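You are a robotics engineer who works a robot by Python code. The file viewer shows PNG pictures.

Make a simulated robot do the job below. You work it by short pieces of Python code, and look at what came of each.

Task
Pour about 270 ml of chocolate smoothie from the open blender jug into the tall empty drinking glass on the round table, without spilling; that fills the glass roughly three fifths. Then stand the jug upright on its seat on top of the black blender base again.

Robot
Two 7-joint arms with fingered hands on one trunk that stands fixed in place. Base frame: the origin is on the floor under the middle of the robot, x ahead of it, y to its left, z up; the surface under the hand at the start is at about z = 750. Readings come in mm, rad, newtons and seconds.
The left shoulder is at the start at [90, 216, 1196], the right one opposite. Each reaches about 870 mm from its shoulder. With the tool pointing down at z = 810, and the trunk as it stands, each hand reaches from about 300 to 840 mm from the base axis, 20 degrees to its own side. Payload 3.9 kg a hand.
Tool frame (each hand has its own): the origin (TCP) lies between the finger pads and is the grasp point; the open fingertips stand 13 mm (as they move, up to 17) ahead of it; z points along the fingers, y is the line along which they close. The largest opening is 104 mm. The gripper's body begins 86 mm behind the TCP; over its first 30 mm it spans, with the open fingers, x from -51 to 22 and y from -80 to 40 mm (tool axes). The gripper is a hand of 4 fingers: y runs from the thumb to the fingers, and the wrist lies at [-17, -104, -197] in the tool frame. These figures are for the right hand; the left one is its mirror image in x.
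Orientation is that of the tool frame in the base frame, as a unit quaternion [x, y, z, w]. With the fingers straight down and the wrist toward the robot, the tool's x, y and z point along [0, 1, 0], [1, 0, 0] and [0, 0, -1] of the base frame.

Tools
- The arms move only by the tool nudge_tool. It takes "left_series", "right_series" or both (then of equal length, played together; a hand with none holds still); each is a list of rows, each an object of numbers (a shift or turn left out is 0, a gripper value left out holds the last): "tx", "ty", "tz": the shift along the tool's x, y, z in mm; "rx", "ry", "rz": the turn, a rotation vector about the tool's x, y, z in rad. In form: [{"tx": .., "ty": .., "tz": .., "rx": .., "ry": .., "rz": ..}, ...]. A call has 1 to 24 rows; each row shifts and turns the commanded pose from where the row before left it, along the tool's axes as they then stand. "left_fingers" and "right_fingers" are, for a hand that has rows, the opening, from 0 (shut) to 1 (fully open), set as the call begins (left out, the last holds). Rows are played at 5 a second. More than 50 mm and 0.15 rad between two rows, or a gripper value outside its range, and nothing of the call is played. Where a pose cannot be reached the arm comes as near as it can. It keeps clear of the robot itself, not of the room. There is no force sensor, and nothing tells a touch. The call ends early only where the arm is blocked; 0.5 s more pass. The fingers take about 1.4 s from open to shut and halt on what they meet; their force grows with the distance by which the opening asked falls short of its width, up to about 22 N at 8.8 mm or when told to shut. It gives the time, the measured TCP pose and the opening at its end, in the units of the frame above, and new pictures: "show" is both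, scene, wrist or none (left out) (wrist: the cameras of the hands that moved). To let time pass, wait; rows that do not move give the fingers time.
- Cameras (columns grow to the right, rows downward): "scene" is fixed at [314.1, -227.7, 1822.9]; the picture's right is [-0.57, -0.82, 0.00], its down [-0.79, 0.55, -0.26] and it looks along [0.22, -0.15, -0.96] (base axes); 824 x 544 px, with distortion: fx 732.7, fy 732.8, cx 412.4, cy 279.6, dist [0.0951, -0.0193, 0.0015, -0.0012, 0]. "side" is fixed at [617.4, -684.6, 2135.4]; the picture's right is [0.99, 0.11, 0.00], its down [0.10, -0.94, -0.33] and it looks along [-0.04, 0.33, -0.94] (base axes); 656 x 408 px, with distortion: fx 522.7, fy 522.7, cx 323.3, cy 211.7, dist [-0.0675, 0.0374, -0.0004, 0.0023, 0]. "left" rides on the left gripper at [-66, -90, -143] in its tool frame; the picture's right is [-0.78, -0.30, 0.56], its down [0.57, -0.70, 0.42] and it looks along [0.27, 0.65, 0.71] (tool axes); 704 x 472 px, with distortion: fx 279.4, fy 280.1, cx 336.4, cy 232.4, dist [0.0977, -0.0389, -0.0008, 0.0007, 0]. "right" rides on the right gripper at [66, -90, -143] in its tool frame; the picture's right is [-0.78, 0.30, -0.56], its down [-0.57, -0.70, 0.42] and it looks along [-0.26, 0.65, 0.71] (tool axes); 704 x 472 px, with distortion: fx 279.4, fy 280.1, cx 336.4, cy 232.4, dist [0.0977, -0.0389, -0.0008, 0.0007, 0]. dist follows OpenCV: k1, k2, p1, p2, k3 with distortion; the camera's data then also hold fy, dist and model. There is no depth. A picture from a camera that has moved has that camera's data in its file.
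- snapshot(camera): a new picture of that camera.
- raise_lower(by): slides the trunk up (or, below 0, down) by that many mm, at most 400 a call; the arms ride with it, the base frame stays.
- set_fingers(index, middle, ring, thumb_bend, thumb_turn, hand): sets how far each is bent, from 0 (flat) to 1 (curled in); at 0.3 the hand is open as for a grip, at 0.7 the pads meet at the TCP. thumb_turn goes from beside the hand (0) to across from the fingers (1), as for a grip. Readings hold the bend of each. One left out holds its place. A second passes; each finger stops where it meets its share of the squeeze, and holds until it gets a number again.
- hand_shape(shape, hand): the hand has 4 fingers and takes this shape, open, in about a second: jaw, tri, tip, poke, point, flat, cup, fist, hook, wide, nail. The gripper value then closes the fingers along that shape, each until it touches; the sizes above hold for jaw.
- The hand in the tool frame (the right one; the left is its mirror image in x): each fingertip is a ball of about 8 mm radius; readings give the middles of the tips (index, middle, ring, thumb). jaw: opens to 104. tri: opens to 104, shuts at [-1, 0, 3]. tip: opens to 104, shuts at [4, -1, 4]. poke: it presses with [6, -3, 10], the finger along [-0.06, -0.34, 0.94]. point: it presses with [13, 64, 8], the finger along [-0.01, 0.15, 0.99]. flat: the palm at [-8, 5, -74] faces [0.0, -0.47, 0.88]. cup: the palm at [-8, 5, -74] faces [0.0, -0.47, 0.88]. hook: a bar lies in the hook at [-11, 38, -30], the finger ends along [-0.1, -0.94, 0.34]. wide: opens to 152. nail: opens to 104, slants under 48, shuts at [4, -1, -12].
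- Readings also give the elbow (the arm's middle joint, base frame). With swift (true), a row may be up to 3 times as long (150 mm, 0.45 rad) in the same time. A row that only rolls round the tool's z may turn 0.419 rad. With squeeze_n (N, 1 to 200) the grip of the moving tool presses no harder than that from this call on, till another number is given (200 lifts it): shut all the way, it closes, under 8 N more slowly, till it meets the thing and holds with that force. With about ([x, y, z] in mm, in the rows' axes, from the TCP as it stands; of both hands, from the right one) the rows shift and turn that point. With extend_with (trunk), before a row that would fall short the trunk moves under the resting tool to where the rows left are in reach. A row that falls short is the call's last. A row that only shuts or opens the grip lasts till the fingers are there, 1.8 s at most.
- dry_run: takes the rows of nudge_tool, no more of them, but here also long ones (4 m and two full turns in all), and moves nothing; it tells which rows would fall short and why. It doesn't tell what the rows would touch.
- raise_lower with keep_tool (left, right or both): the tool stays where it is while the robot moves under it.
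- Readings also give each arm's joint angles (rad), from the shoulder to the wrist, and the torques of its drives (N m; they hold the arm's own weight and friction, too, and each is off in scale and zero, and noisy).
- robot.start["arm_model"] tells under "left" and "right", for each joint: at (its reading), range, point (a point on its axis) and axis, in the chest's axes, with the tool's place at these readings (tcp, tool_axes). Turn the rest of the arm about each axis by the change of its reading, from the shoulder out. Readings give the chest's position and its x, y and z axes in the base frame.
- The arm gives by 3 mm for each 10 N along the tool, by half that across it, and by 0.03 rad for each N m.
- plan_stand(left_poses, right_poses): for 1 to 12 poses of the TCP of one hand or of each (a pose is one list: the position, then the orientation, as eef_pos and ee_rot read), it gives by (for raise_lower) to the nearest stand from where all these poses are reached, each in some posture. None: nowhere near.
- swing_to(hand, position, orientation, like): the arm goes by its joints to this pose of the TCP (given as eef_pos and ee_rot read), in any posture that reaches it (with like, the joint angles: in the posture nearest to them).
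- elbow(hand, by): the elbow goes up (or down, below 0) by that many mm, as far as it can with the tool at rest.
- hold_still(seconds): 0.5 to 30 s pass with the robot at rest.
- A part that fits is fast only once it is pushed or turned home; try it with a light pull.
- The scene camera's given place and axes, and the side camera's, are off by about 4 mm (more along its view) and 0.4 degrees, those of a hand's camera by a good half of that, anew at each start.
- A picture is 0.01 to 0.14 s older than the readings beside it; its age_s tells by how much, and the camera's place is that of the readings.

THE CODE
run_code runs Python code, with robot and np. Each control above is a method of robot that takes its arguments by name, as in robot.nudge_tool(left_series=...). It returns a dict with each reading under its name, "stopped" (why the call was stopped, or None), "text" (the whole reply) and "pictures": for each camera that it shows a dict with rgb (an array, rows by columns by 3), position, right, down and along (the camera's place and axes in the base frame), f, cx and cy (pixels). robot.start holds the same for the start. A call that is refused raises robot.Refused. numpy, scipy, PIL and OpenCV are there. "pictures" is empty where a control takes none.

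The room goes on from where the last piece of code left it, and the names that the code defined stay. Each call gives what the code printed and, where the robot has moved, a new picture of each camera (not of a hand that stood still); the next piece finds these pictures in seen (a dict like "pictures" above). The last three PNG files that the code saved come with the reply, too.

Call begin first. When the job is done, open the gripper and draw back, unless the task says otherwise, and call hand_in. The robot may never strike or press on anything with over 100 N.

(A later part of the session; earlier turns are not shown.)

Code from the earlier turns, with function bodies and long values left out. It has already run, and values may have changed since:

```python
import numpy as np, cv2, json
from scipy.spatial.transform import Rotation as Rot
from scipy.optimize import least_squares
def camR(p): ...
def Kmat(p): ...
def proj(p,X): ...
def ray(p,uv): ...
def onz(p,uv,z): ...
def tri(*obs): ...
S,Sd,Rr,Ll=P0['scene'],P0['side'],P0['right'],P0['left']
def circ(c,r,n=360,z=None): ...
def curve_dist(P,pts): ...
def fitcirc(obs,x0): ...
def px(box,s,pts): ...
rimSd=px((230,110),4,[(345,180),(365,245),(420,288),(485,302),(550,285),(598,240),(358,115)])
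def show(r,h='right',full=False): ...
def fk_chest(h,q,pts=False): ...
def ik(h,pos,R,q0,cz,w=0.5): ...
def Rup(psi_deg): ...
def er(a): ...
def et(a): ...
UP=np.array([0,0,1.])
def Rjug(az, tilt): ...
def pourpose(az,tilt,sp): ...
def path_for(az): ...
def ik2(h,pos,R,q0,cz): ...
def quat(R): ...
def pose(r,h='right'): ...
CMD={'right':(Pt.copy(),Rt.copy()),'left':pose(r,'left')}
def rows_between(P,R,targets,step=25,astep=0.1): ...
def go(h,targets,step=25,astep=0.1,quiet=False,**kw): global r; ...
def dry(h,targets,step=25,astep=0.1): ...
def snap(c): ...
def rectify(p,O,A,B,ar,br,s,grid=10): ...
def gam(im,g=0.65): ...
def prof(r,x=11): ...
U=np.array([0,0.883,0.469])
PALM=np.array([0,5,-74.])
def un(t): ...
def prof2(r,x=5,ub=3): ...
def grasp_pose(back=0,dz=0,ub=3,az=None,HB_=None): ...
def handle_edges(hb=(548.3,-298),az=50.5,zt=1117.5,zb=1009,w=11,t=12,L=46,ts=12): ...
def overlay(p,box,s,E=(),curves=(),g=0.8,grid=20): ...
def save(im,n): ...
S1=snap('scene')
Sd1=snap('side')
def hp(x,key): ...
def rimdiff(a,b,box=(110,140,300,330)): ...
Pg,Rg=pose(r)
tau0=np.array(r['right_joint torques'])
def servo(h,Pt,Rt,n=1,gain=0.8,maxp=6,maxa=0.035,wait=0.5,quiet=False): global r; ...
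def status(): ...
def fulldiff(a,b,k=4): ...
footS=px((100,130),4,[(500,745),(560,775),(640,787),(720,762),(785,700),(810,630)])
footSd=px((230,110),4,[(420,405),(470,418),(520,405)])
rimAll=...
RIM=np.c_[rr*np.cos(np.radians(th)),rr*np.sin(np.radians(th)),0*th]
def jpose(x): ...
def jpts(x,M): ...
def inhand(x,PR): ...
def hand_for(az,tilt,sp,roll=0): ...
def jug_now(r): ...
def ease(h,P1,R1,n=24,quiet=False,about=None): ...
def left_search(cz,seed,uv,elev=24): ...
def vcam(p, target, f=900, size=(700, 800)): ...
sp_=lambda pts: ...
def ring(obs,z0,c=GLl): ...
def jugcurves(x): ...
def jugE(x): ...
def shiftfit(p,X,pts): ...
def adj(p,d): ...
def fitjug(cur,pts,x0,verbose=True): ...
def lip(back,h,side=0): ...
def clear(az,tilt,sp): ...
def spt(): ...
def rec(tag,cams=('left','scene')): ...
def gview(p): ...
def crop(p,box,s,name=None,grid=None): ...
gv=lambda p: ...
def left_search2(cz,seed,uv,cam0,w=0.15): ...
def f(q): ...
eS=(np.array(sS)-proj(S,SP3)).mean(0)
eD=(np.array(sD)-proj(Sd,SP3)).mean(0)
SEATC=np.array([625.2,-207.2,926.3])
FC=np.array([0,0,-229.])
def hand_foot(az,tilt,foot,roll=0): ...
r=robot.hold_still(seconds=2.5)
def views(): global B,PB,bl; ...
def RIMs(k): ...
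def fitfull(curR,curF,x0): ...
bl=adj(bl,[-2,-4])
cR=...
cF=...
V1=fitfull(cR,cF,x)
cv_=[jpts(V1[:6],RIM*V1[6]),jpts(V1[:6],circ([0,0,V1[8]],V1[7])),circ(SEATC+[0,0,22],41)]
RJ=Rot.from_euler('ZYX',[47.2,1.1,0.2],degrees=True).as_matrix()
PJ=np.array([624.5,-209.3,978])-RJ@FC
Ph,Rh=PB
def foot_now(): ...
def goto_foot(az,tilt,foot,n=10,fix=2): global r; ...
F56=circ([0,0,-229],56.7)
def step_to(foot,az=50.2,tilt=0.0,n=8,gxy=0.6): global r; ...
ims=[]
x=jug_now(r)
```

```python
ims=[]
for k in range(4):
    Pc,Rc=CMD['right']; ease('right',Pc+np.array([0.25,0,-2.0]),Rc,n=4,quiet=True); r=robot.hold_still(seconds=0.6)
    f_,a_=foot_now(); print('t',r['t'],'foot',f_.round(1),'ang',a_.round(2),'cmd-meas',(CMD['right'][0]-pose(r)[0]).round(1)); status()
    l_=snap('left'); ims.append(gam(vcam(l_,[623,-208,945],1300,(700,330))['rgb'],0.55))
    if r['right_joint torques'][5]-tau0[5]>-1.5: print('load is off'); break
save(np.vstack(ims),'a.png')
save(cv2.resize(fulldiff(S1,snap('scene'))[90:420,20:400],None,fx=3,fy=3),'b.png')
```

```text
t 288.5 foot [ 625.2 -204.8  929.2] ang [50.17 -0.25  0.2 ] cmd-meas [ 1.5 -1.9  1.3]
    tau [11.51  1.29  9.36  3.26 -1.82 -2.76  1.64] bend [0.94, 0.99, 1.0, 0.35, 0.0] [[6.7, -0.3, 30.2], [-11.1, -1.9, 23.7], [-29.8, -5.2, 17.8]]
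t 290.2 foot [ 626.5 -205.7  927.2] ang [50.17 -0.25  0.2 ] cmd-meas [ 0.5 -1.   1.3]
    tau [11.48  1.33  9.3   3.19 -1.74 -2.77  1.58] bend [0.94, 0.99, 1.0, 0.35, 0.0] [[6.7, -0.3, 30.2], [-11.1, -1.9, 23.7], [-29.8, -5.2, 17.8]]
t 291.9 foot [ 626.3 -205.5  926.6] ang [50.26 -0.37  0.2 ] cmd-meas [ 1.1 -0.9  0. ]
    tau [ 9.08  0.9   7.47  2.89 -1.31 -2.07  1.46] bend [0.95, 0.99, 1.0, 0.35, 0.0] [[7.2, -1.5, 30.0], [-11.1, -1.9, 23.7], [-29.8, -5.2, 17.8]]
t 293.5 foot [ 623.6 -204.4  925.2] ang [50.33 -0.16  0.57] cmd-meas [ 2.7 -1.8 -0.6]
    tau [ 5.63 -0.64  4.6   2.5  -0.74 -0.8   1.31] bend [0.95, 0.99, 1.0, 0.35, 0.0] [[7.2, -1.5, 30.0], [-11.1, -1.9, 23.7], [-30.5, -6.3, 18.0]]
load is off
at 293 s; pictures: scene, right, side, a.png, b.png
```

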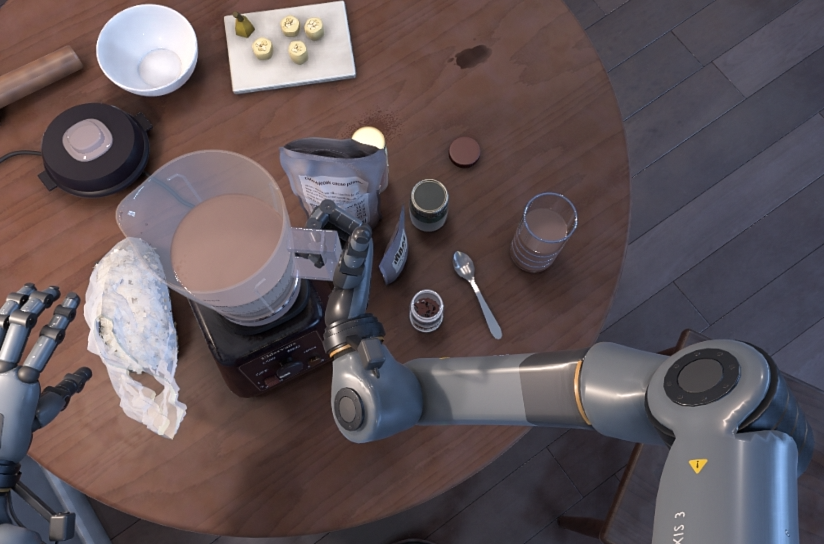

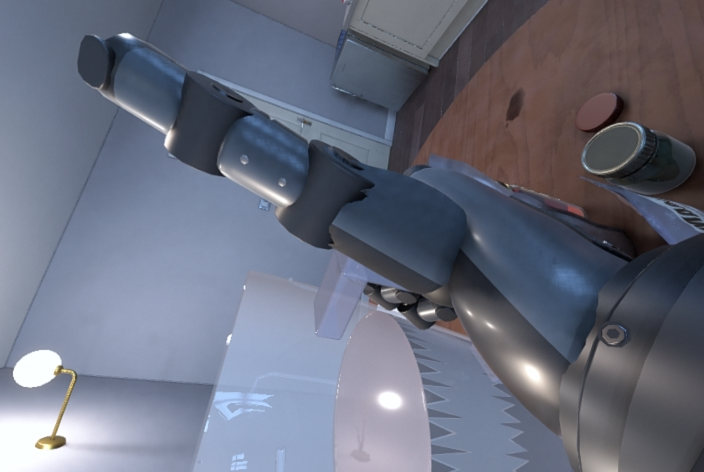

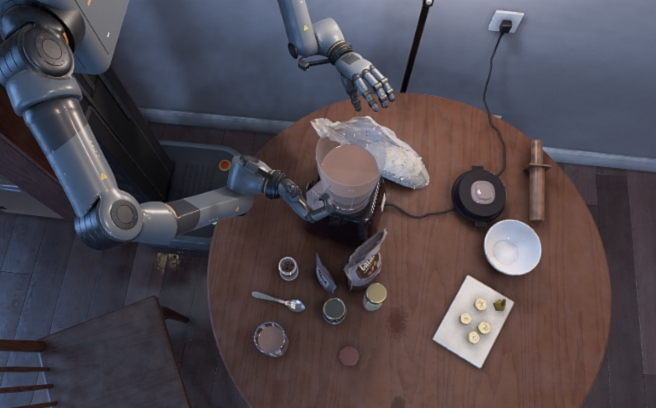

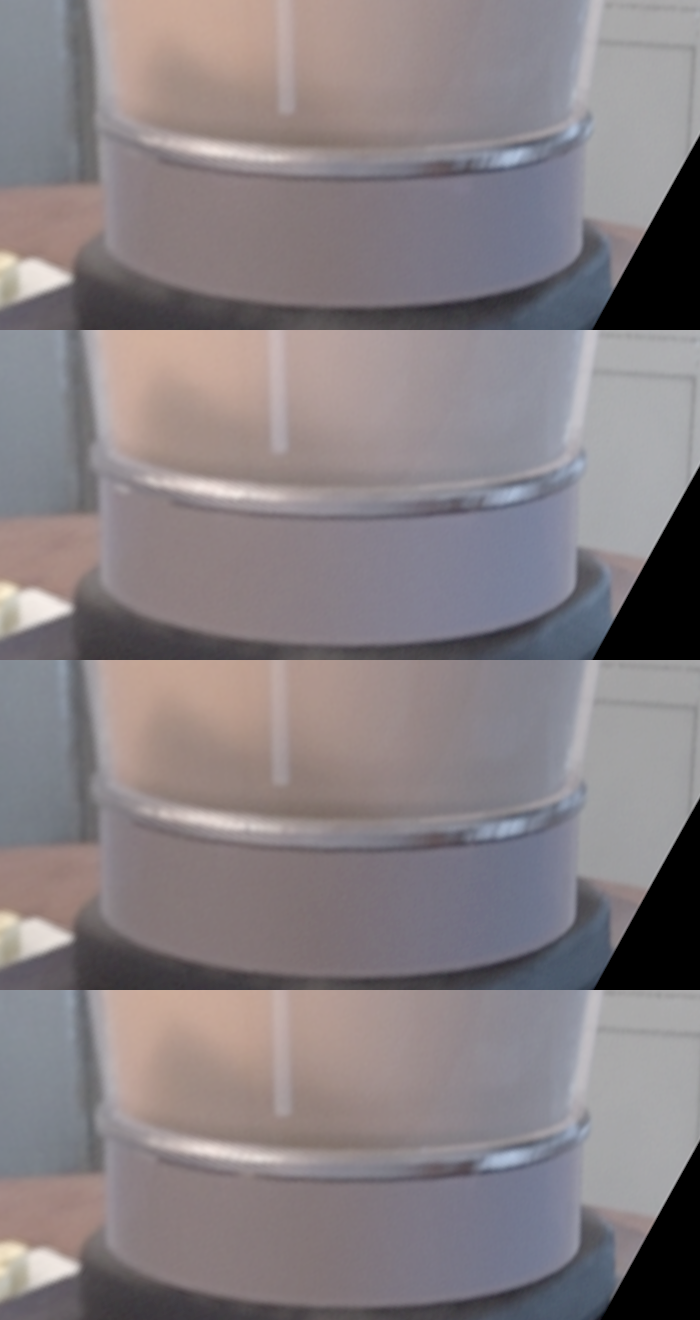

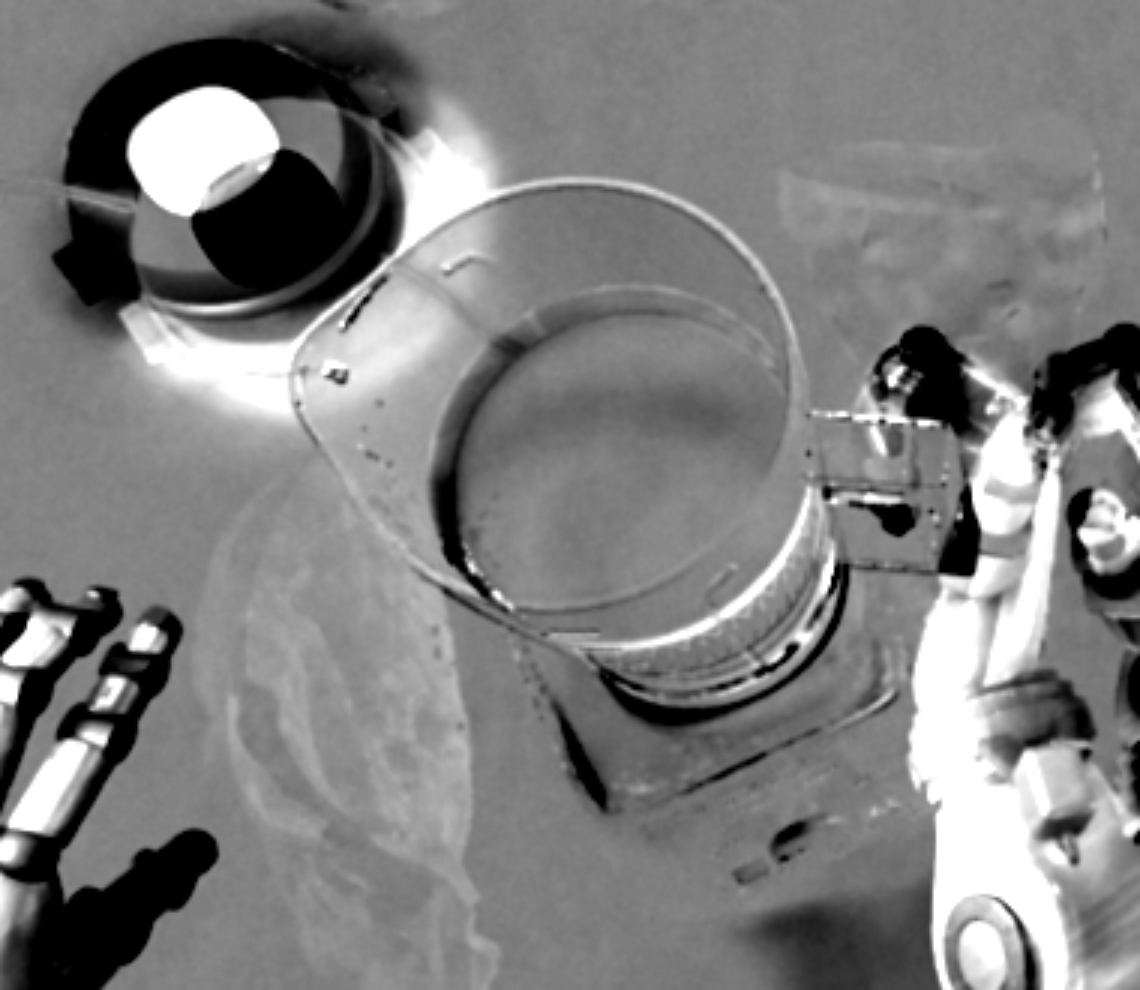

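```python
Sseat=snap('scene')
Pm,Rm=pose(r); piv=PALM+np.array([-31,0,0])+2*U
Ptg=Pg+np.array([-0.6,0,3.0])
print('pivot now',Pm+Rm@piv,'target',Ptg+Rg@piv,'rot',np.degrees(Rot.from_matrix(Rg@Rm.T).as_rotvec()))
Pc0,Rc0=CMD['right']; rv=Rot.from_matrix(Rg@Rc0.T).as_rotvec(); A0=Pc0+Rc0@piv; A1p=Ptg+Rg@piv
for s in (0.12,0.25,0.45,0.7,1.0):
    R=Rot.from_rotvec(rv*s).as_matrix()@Rc0; P=A0+(A1p-A0)*s-R@piv
    ease('right',P,R,n=8,quiet=True,about=piv); r=robot.hold_still(seconds=0.5)
    print(s,'cmd-meas',(P-pose(r)[0]).round(1),np.degrees(Rot.from_matrix(R@pose(r)[1].T).as_rotvec()).round(2)); status()
    if np.abs(np.array(r['right_joint torques'])-tau0)[:3].max()>10: print('force builds'); break
save(cv2.resize(fulldiff(Sseat,snap('scene'))[90:420,20:400],None,fx=3,fy=3),'a.png')
```

```text
pivot now [ 555.279 -298.93  1050.181] target [ 552.276 -300.559 1052.871] rot [-20.299   7.581   2.073]
0.12 cmd-meas [ 2.4 -3.4 -3.4] [-1.35 -0.68 -0.07]
    tau [ 2.08 -0.89  2.63  1.52 -0.26 -0.58  0.68] bend [0.94, 0.99, 1.0, 0.35, 0.0] [[6.9, -0.3, 29.7], [-11.1, -1.9, 23.7], [-29.4, -5.4, 16.8]]
0.25 cmd-meas [ 2.  -2.2 -2.4] [-1.63 -0.15  0.03]
    tau [ 1.7  -1.26  1.81  2.16 -0.65 -0.23  0.43] bend [0.95, 0.99, 1.0, 0.35, 0.0] [[7.6, 0.5, 28.9], [-11.9, -2.0, 22.3], [-29.9, -8.5, 18.1]]
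0.45 cmd-meas [ 1.2 -2.8 -4.3] [-2.18 -0.04 -0.18]
    tau [ 0.48 -0.68  1.06  1.46 -0.39  0.    0.19] bend [0.96, 1.0, 1.0, 0.35, 0.0] [[7.6, 0.4, 27.5], [-10.4, -2.7, 22.3], [-30.0, -6.1, 18.1]]
0.7 cmd-meas [ 2.1 -2.9 -4.2] [-2.11  0.12  0.  ]
    tau [ 2.02 -0.57  1.97  0.83 -0.16 -0.38  0.11] bend [0.98, 1.0, 1.0, 0.35, 0.0] [[8.3, 1.3, 22.9], [-10.8, -3.4, 21.5], [-29.7, -6.2, 17.9]]
1.0 cmd-meas [ 2.2 -2.4 -3.5] [-2.3   0.37  0.24]
    tau [ 0.52  0.5   0.78  0.93  0.03 -0.14  0.07] bend [0.99, 1.0, 0.99, 0.35, 0.0] [[8.2, 3.2, 19.3], [-11.1, -2.0, 22.0], [-30.3, -7.4, 19.9]]
at 306 s; pictures: scene, right, side, a.png
```

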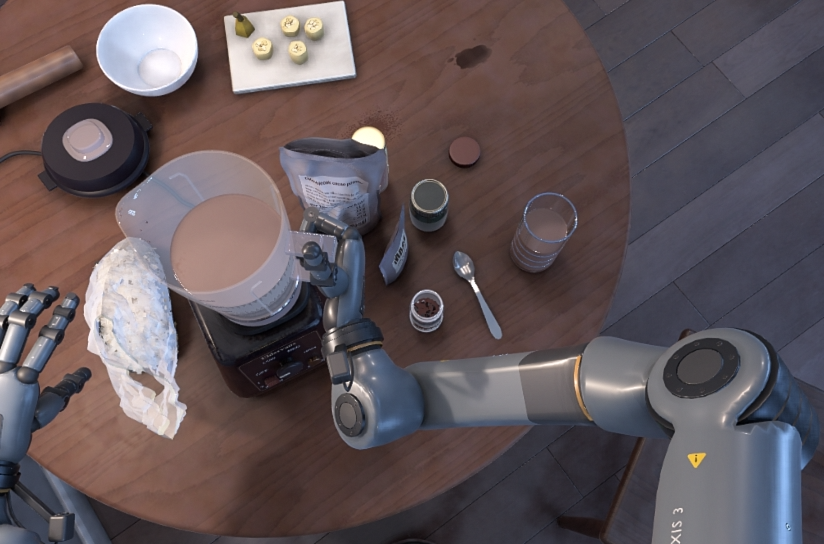

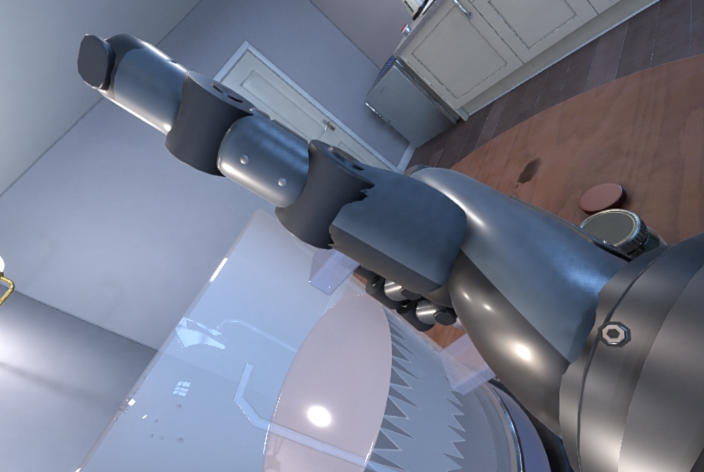

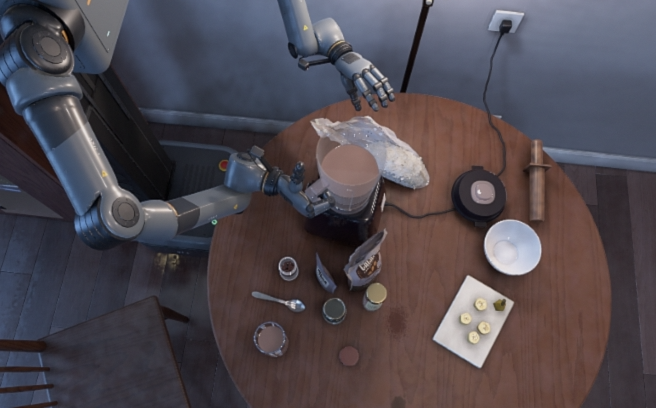

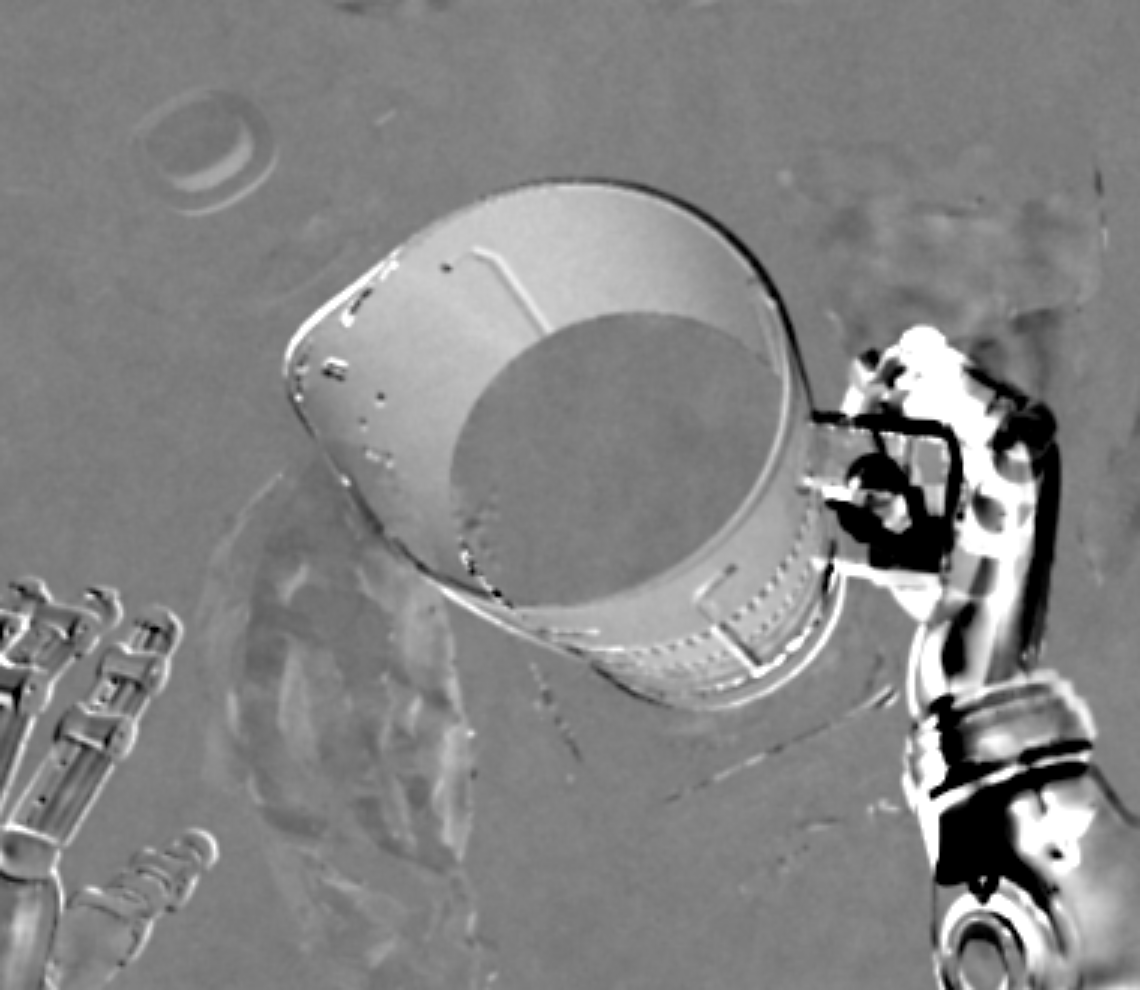

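```python
Sseat2=snap('scene')
Pc0,Rc0=CMD['right']; a_=er(50); u_=-et(50)
ease('right',Pc0-3*UP+0.5*u_,Rc0,n=3,quiet=True); Pc0=CMD['right'][0]
for b,back,us in ((0.975,3.5,0.5),(0.95,8,1.5),(0.925,13,2.5),(0.9,18,3.5),(0.86,24,5),(0.8,30,8)):
    r=robot.set_fingers(index=b,middle=b,ring=b,hand='right')
    ease('right',Pc0-back*a_+us*u_,Rc0,n=4,quiet=True); print(b,back); status()
    if np.abs(np.array(r['right_joint torques'])-tau0)[5]>1.2: print('force builds'); break
s_=snap('scene')
save(cv2.resize(fulldiff(Sseat2,s_)[90:420,20:400],None,fx=3,fy=3),'a.png')
save(gam(crop(s_,(270,180,420,330),6,None,10),0.8),'b.png')
```

```text
0.975 3.5
    tau [ 0.34 -0.12  0.91  0.59 -0.1   0.06  0.06] bend [0.97, 0.97, 0.97, 0.35, 0.0] [[7.0, -1.8, 25.8], [-10.4, -1.7, 25.3], [-29.3, -7.3, 24.2]]
0.95 8
    tau [ 0.13  0.1   1.01  0.32 -0.01  0.06  0.07] bend [0.95, 0.95, 0.95, 0.35, 0.0] [[7.1, -3.4, 31.3], [-10.7, -1.4, 30.3], [-28.6, -6.7, 28.3]]
0.925 13
    tau [ 0.28  0.07  0.98  0.36 -0.07  0.01  0.06] bend [0.92, 0.92, 0.92, 0.35, 0.0] [[6.7, -2.1, 37.4], [-10.8, -1.2, 37.3], [-28.9, -6.0, 34.5]]
0.9 18
    tau [ 0.06 -0.34  0.84  0.36  0.09 -0.07  0.  ] bend [0.9, 0.9, 0.9, 0.35, 0.0] [[5.9, -0.0, 41.9], [-11.4, 1.3, 40.4], [-29.5, -3.0, 38.2]]
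0.86 24
    tau [ 0.24 -0.49  1.02  0.17 -0.04  0.03  0.07] bend [0.86, 0.86, 0.86, 0.35, 0.0] [[7.0, 4.5, 49.2], [-12.0, 5.4, 48.2], [-29.5, 0.6, 46.3]]
0.8 30
    tau [ 0.13 -0.23  0.94  0.06  0.03  0.02  0.08] bend [0.8, 0.8, 0.8, 0.35, 0.0] [[6.3, 13.7, 61.0], [-11.2, 14.7, 57.7], [-28.9, 11.6, 55.0]]
at 320 s; pictures: scene, right, side, a.png, b.png
```

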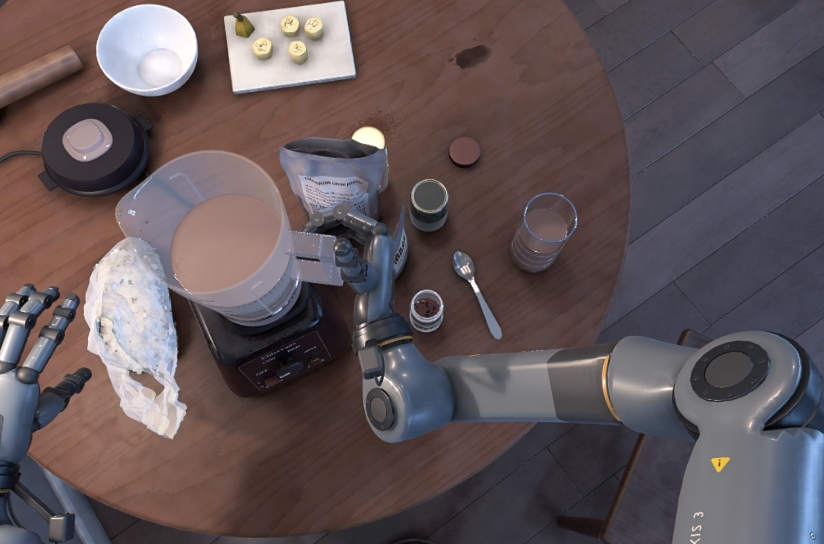

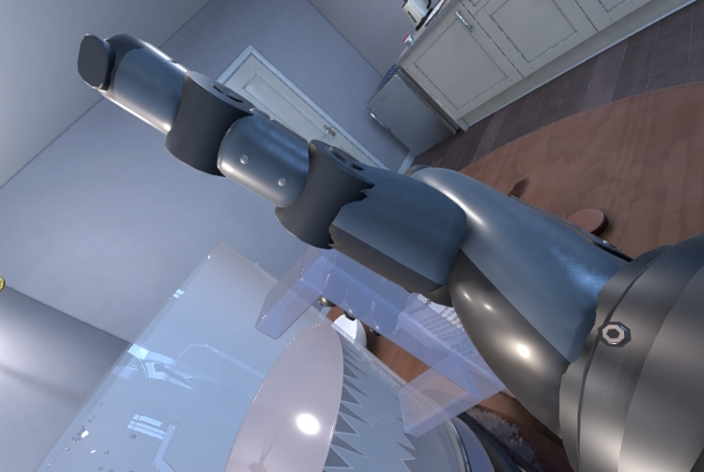

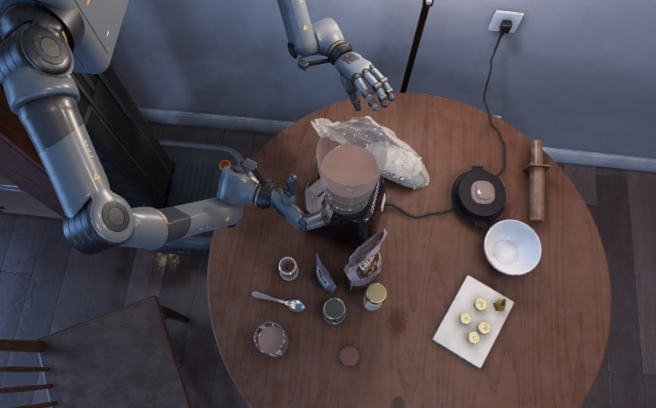

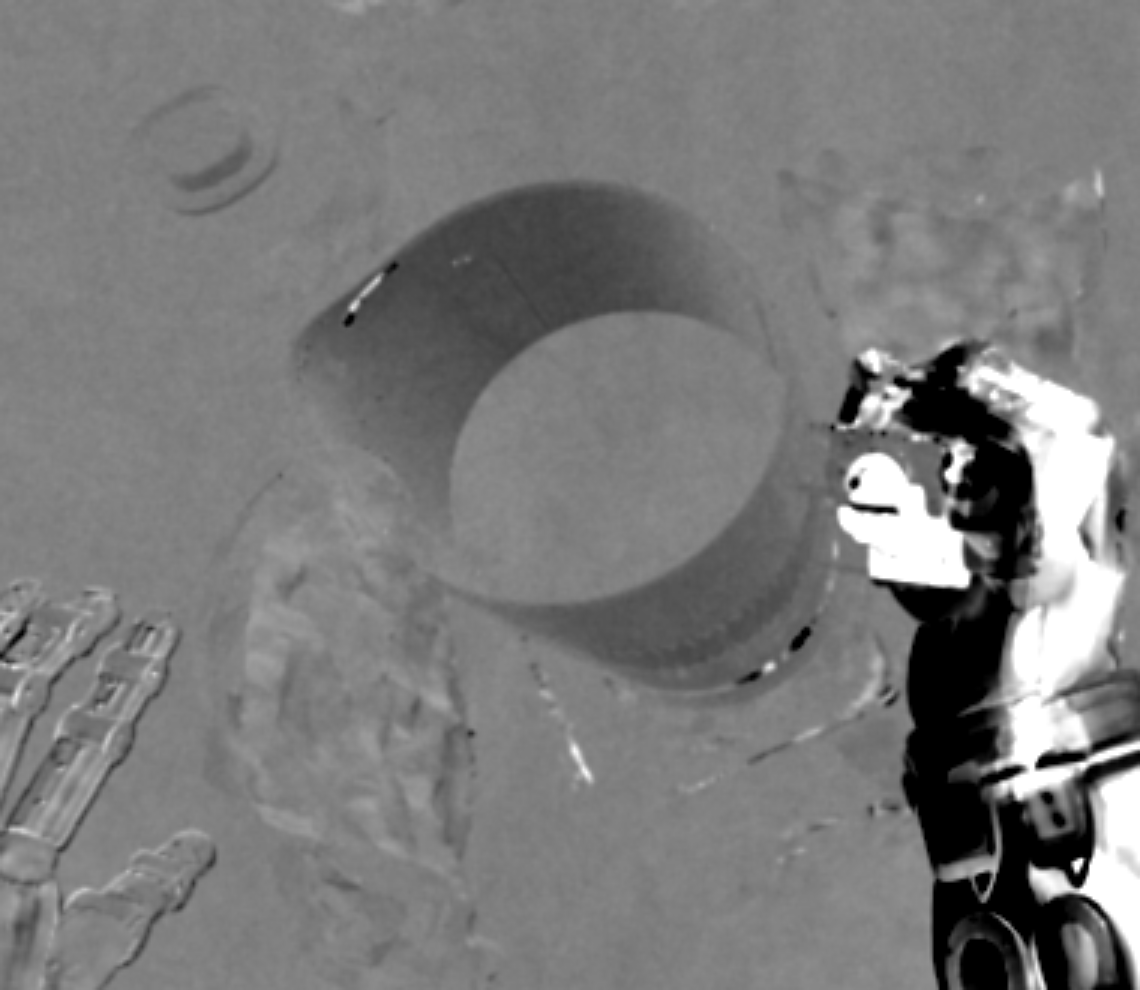

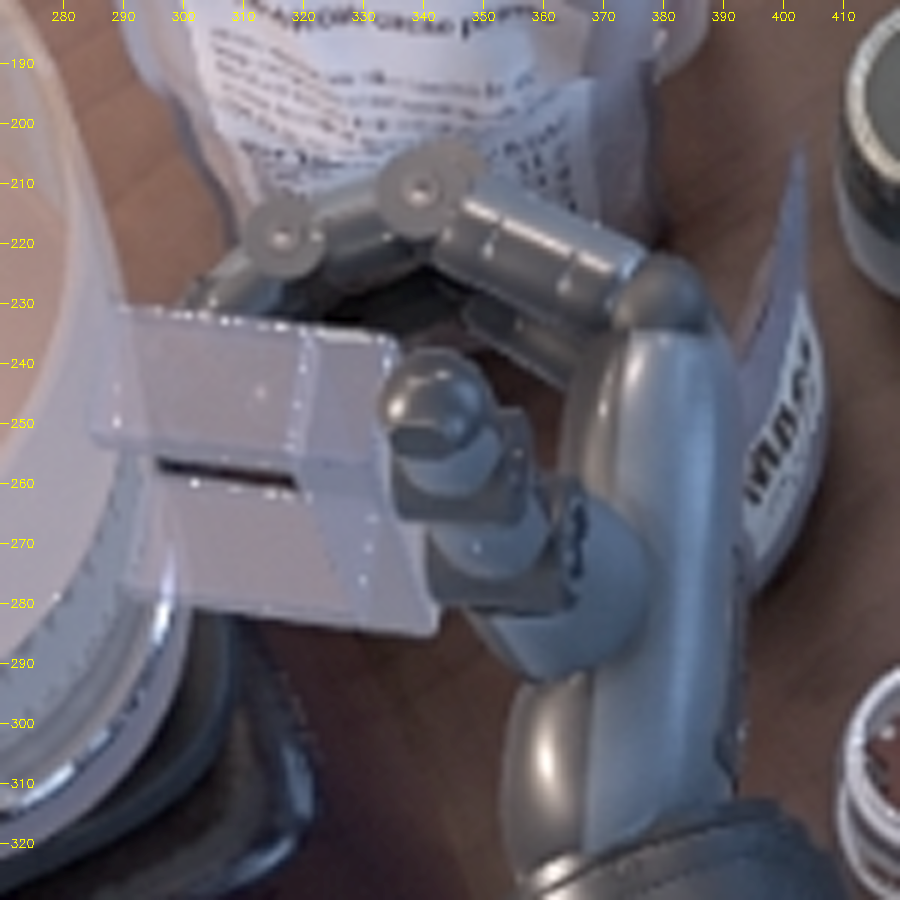

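```python
ease('right',Pc0-33*a_+12*u_,Rc0,n=4,quiet=True)
r=robot.set_fingers(index=0.7,middle=0.7,ring=0.7,hand='right'); r=robot.hold_still(seconds=0.5); status()
ease('right',Pc0-110*a_+12*u_+20*UP,Rc0,n=14); status()
ease('right',Pc0-170*a_-10*u_+170*UP,Rc0,n=16); show(r,full=True)
r=robot.hand_shape(shape='jaw',hand='right'); r=robot.hold_still(seconds=2); show(r)
Fs=snap('scene'); Fd=snap('side'); Fl=snap('left')
save(np.hstack([fulldiff(S1,Fs),np.vstack([fulldiff(Sd1,Fd),np.full((136,656),128,np.uint8)])]),'a.png')
save(gam(vcam(Fl,[623,-208,1020],1100,(800,900))['rgb'],0.65),'b.png')
```

```text
tau [ 0.34  0.38  0.93  0.28  0.02 -0.03  0.03] bend [0.72, 0.7, 0.7, 0.35, 0.0] [[6.4, 33.4, 66.7], [-10.9, 39.4, 67.6], [-30.2, 37.2, 64.3]]
right t 326.1 pos [ 555.7 -356.7 1100. ] err [-0.269  1.9   -1.   ] rot err deg [ 0.286  0.223 -0.318] q [0.569, 1.353, -1.593, 1.714, -0.958, -1.269, -2.087] cz 1406.8
    tau [-2.45  2.25  0.56  0.05  0.02 -0.06  0.06] bend [0.7, 0.7, 0.7, 0.35, 0.0] [[6.8, 39.7, 67.0], [-10.9, 39.4, 67.6], [-30.4, 38.1, 65.3]]
right t 329.4 pos [ 498.8 -388.7 1249.2] err [-1.749  1.721 -1.8  ] rot err deg [ 0.286  0.223 -0.318] q [0.62, 1.939, -1.564, 2.224, -0.93, -1.166, -2.065] cz 1403.3
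t 329.4 stopped None right pos [498.8, -388.7, 1249.2] rot [0.694, 0.134, 0.693, -0.139] w 121.4
   bend [0.7, 0.7, 0.7, 0.35, 0.0] tips [[6.8, 8.6, 3.8], [-10.9, 8.1, 4.2], [-30.4, 8.0, 1.6], [107.1, -29.1, -79.8]]
   q [0.62, 1.939, -1.564, 2.224, -0.93, -1.166, -2.065] tau [6.88, 10.22, 5.72, 0.04, -0.35, -0.7, -0.05] elbow [89.4, -502.3, 1483.4] chest [0.6, -1.5, 1403.3]
t 332.3 stopped None right pos [499.1, -389.0, 1249.0] rot [0.694, 0.134, 0.693, -0.139] w 102.2
   bend [0.33, 0.3, 0.3, 0.3, 0.98] tips [[12.4, 53.4, 3.6], [-11.2, 60.6, 4.5], [-35.3, 59.6, 0.2], [0.3, -60.6, 0.9]]
at 332 s; pictures: scene, right, side, a.png, b.png
```

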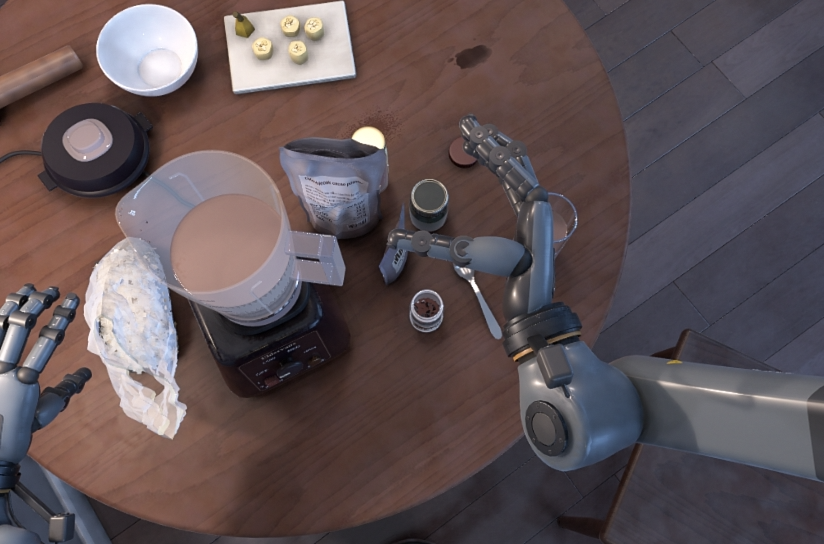

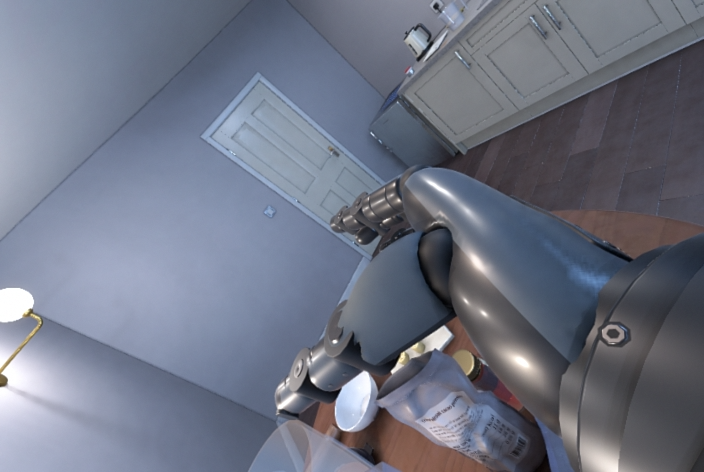

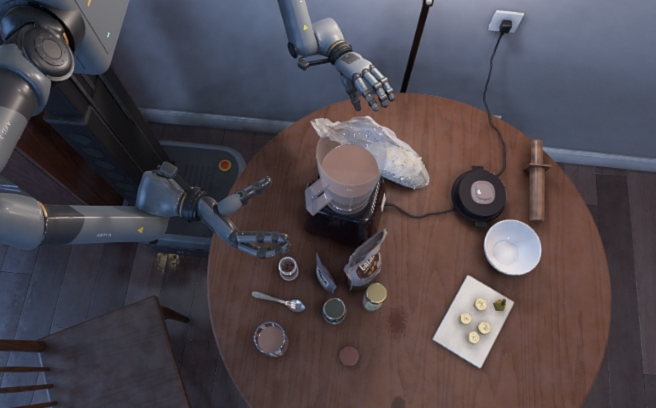

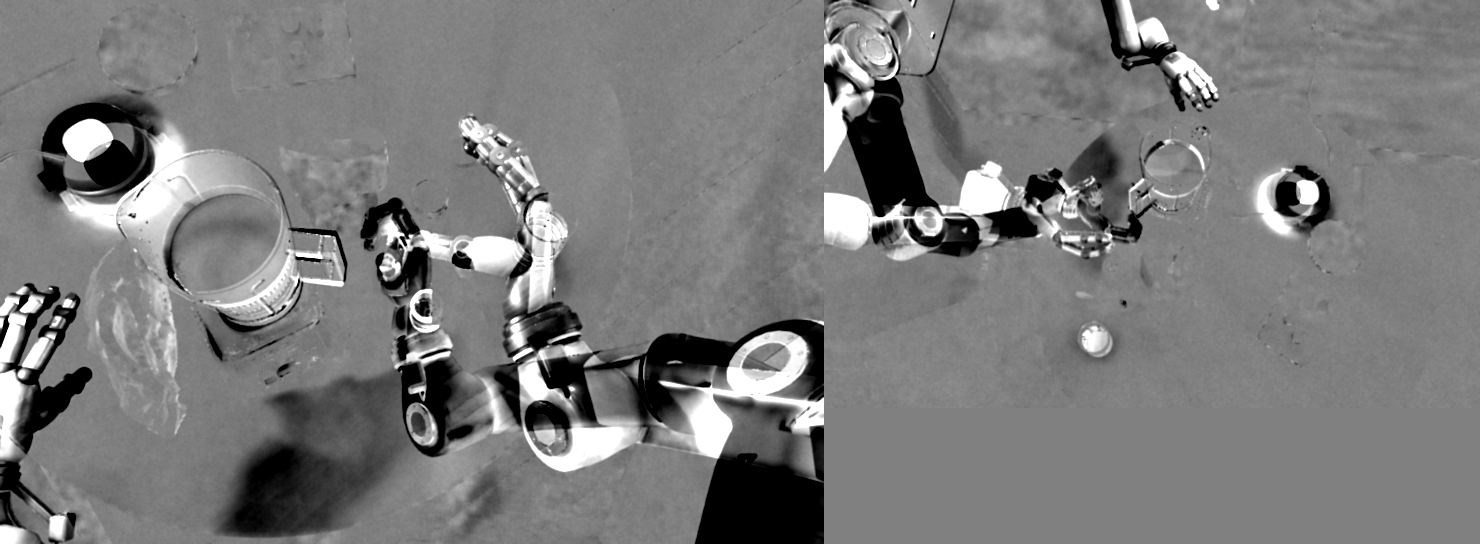

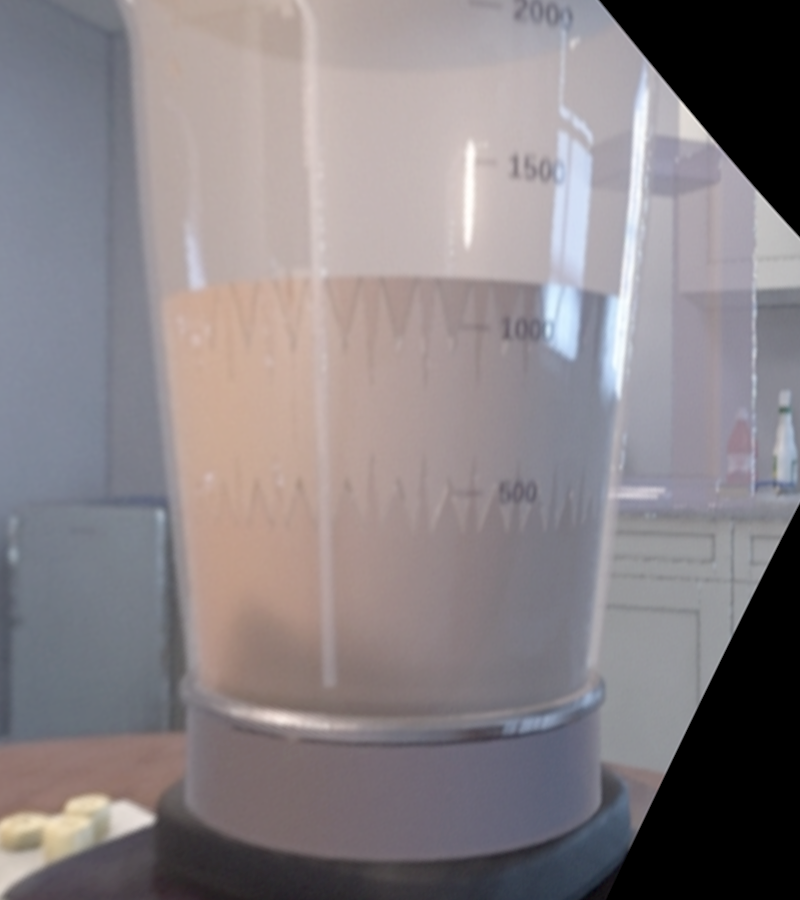

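```python
def edgefit(obs,x0,tilt=False,span=4,iters=4):
    # circle (centre, radius, optional tilt) fitted to the strongest edge near the prediction
    def C(v):
        X=circ([0,0,0],v[3],120)
        if tilt: X=X@Rot.from_rotvec([v[4],v[5],0]).as_matrix().T
        return X+v[:3]
    v=np.array(x0,float)
    from scipy.ndimage import map_coordinates,gaussian_filter
    for it in range(iters):
        O=[]
        for p,mask in obs:
            uv=proj(p,C(v)); t=np.roll(uv,-1,0)-np.roll(uv,1,0); n=np.c_[t[:,1],-t[:,0]]; n/=np.linalg.norm(n,axis=1)[:,None]
            sp=span if it<2 else 2; d=np.arange(-sp,sp+.01,0.2); Q=uv[:,None]+n[:,None]*d[None,:,None]
            G=np.stack([map_coordinates(gaussian_filter(p['rgb'][...,c].astype(float),0.5),[Q[...,1],Q[...,0]],order=3) for c in range(3)],-1)
            g=np.linalg.norm(np.gradient(G,axis=1),axis=2); k=g.argmax(1); ok=(k>0)&(k<len(d)-1)&mask(uv)
            O.append((p,Q[np.arange(len(k)),k][ok]))
        s=least_squares(lambda w:np.concatenate([curve_dist(proj(p,C(w)),q) for p,q in O]),v,loss='cauchy',f_scale=0.4,x_scale=[10,10,10,10]+[0.1,0.1]*tilt); v=s.x
    return v,np.median(np.abs(s.fun)),C(v)
al=lambda uv:np.ones(len(uv),bool)
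l0,e0,C0=edgefit([(adj(S1,eS),al),(adj(Sd1,eD),al)],[957,-124,800,63,0,0],True)
l1,e1,C1=edgefit([(adj(Fs,eS),al),(adj(Fd,eD),al)],[999,-120,812,63,0.08,0],True)
print(l0,e0,l1,e1,'shift',l1[:3]-l0[:3],np.linalg.norm(l1[:3]-l0[:3]))
save(np.vstack([np.hstack([overlay(adj(S1,eS),(20,90,180,230),5,[],[C0],g=0.6),overlay(adj(Fs,eS),(20,90,180,230),5,[],[C1],g=0.6)]),np.hstack([overlay(adj(Sd1,eD),(425,160,525,235),8,[],[C0],g=0.6),overlay(adj(Fd,eD),(425,160,525,235),8,[],[C1],g=0.6)])]),'a.png')
far=lambda uv:(uv[:,1]<275)&(uv[:,0]<265)
a0=edgefit([(adj(S1,eS),far),(adj(Sd1,eD),lambda uv:uv[:,1]<172)],[625,-207,1078,66])
a1=edgefit([(adj(Fs,eS),far),(adj(Fd,eD),lambda uv:uv[:,1]<172)],[625,-207,1057,64.5])
print(a0[:2],a1[:2])
save(np.hstack([overlay(adj(S1,eS),(140,160,310,330),5,[],[a0[2]],g=0.8),overlay(adj(Fs,eS),(140,160,310,330),5,[],[a1[2]],g=0.8)]),'b.png')
```

```text
[ 952.773 -123.072  793.095   66.774   -0.006    0.04 ] 0.2274120867193769 [1000.121 -115.778  794.769   66.236    0.054    0.061] 0.19576467548004642 shift [47.348  7.295  1.673] 47.93584541339178
(array([ 624.418, -207.52 , 1074.514,   68.712]), np.float64(0.5766372917403532)) (array([ 626.157, -206.144, 1059.693,   64.54 ]), np.float64(0.20817121733015648))
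at 332 s; pictures: a.png, b.png
```

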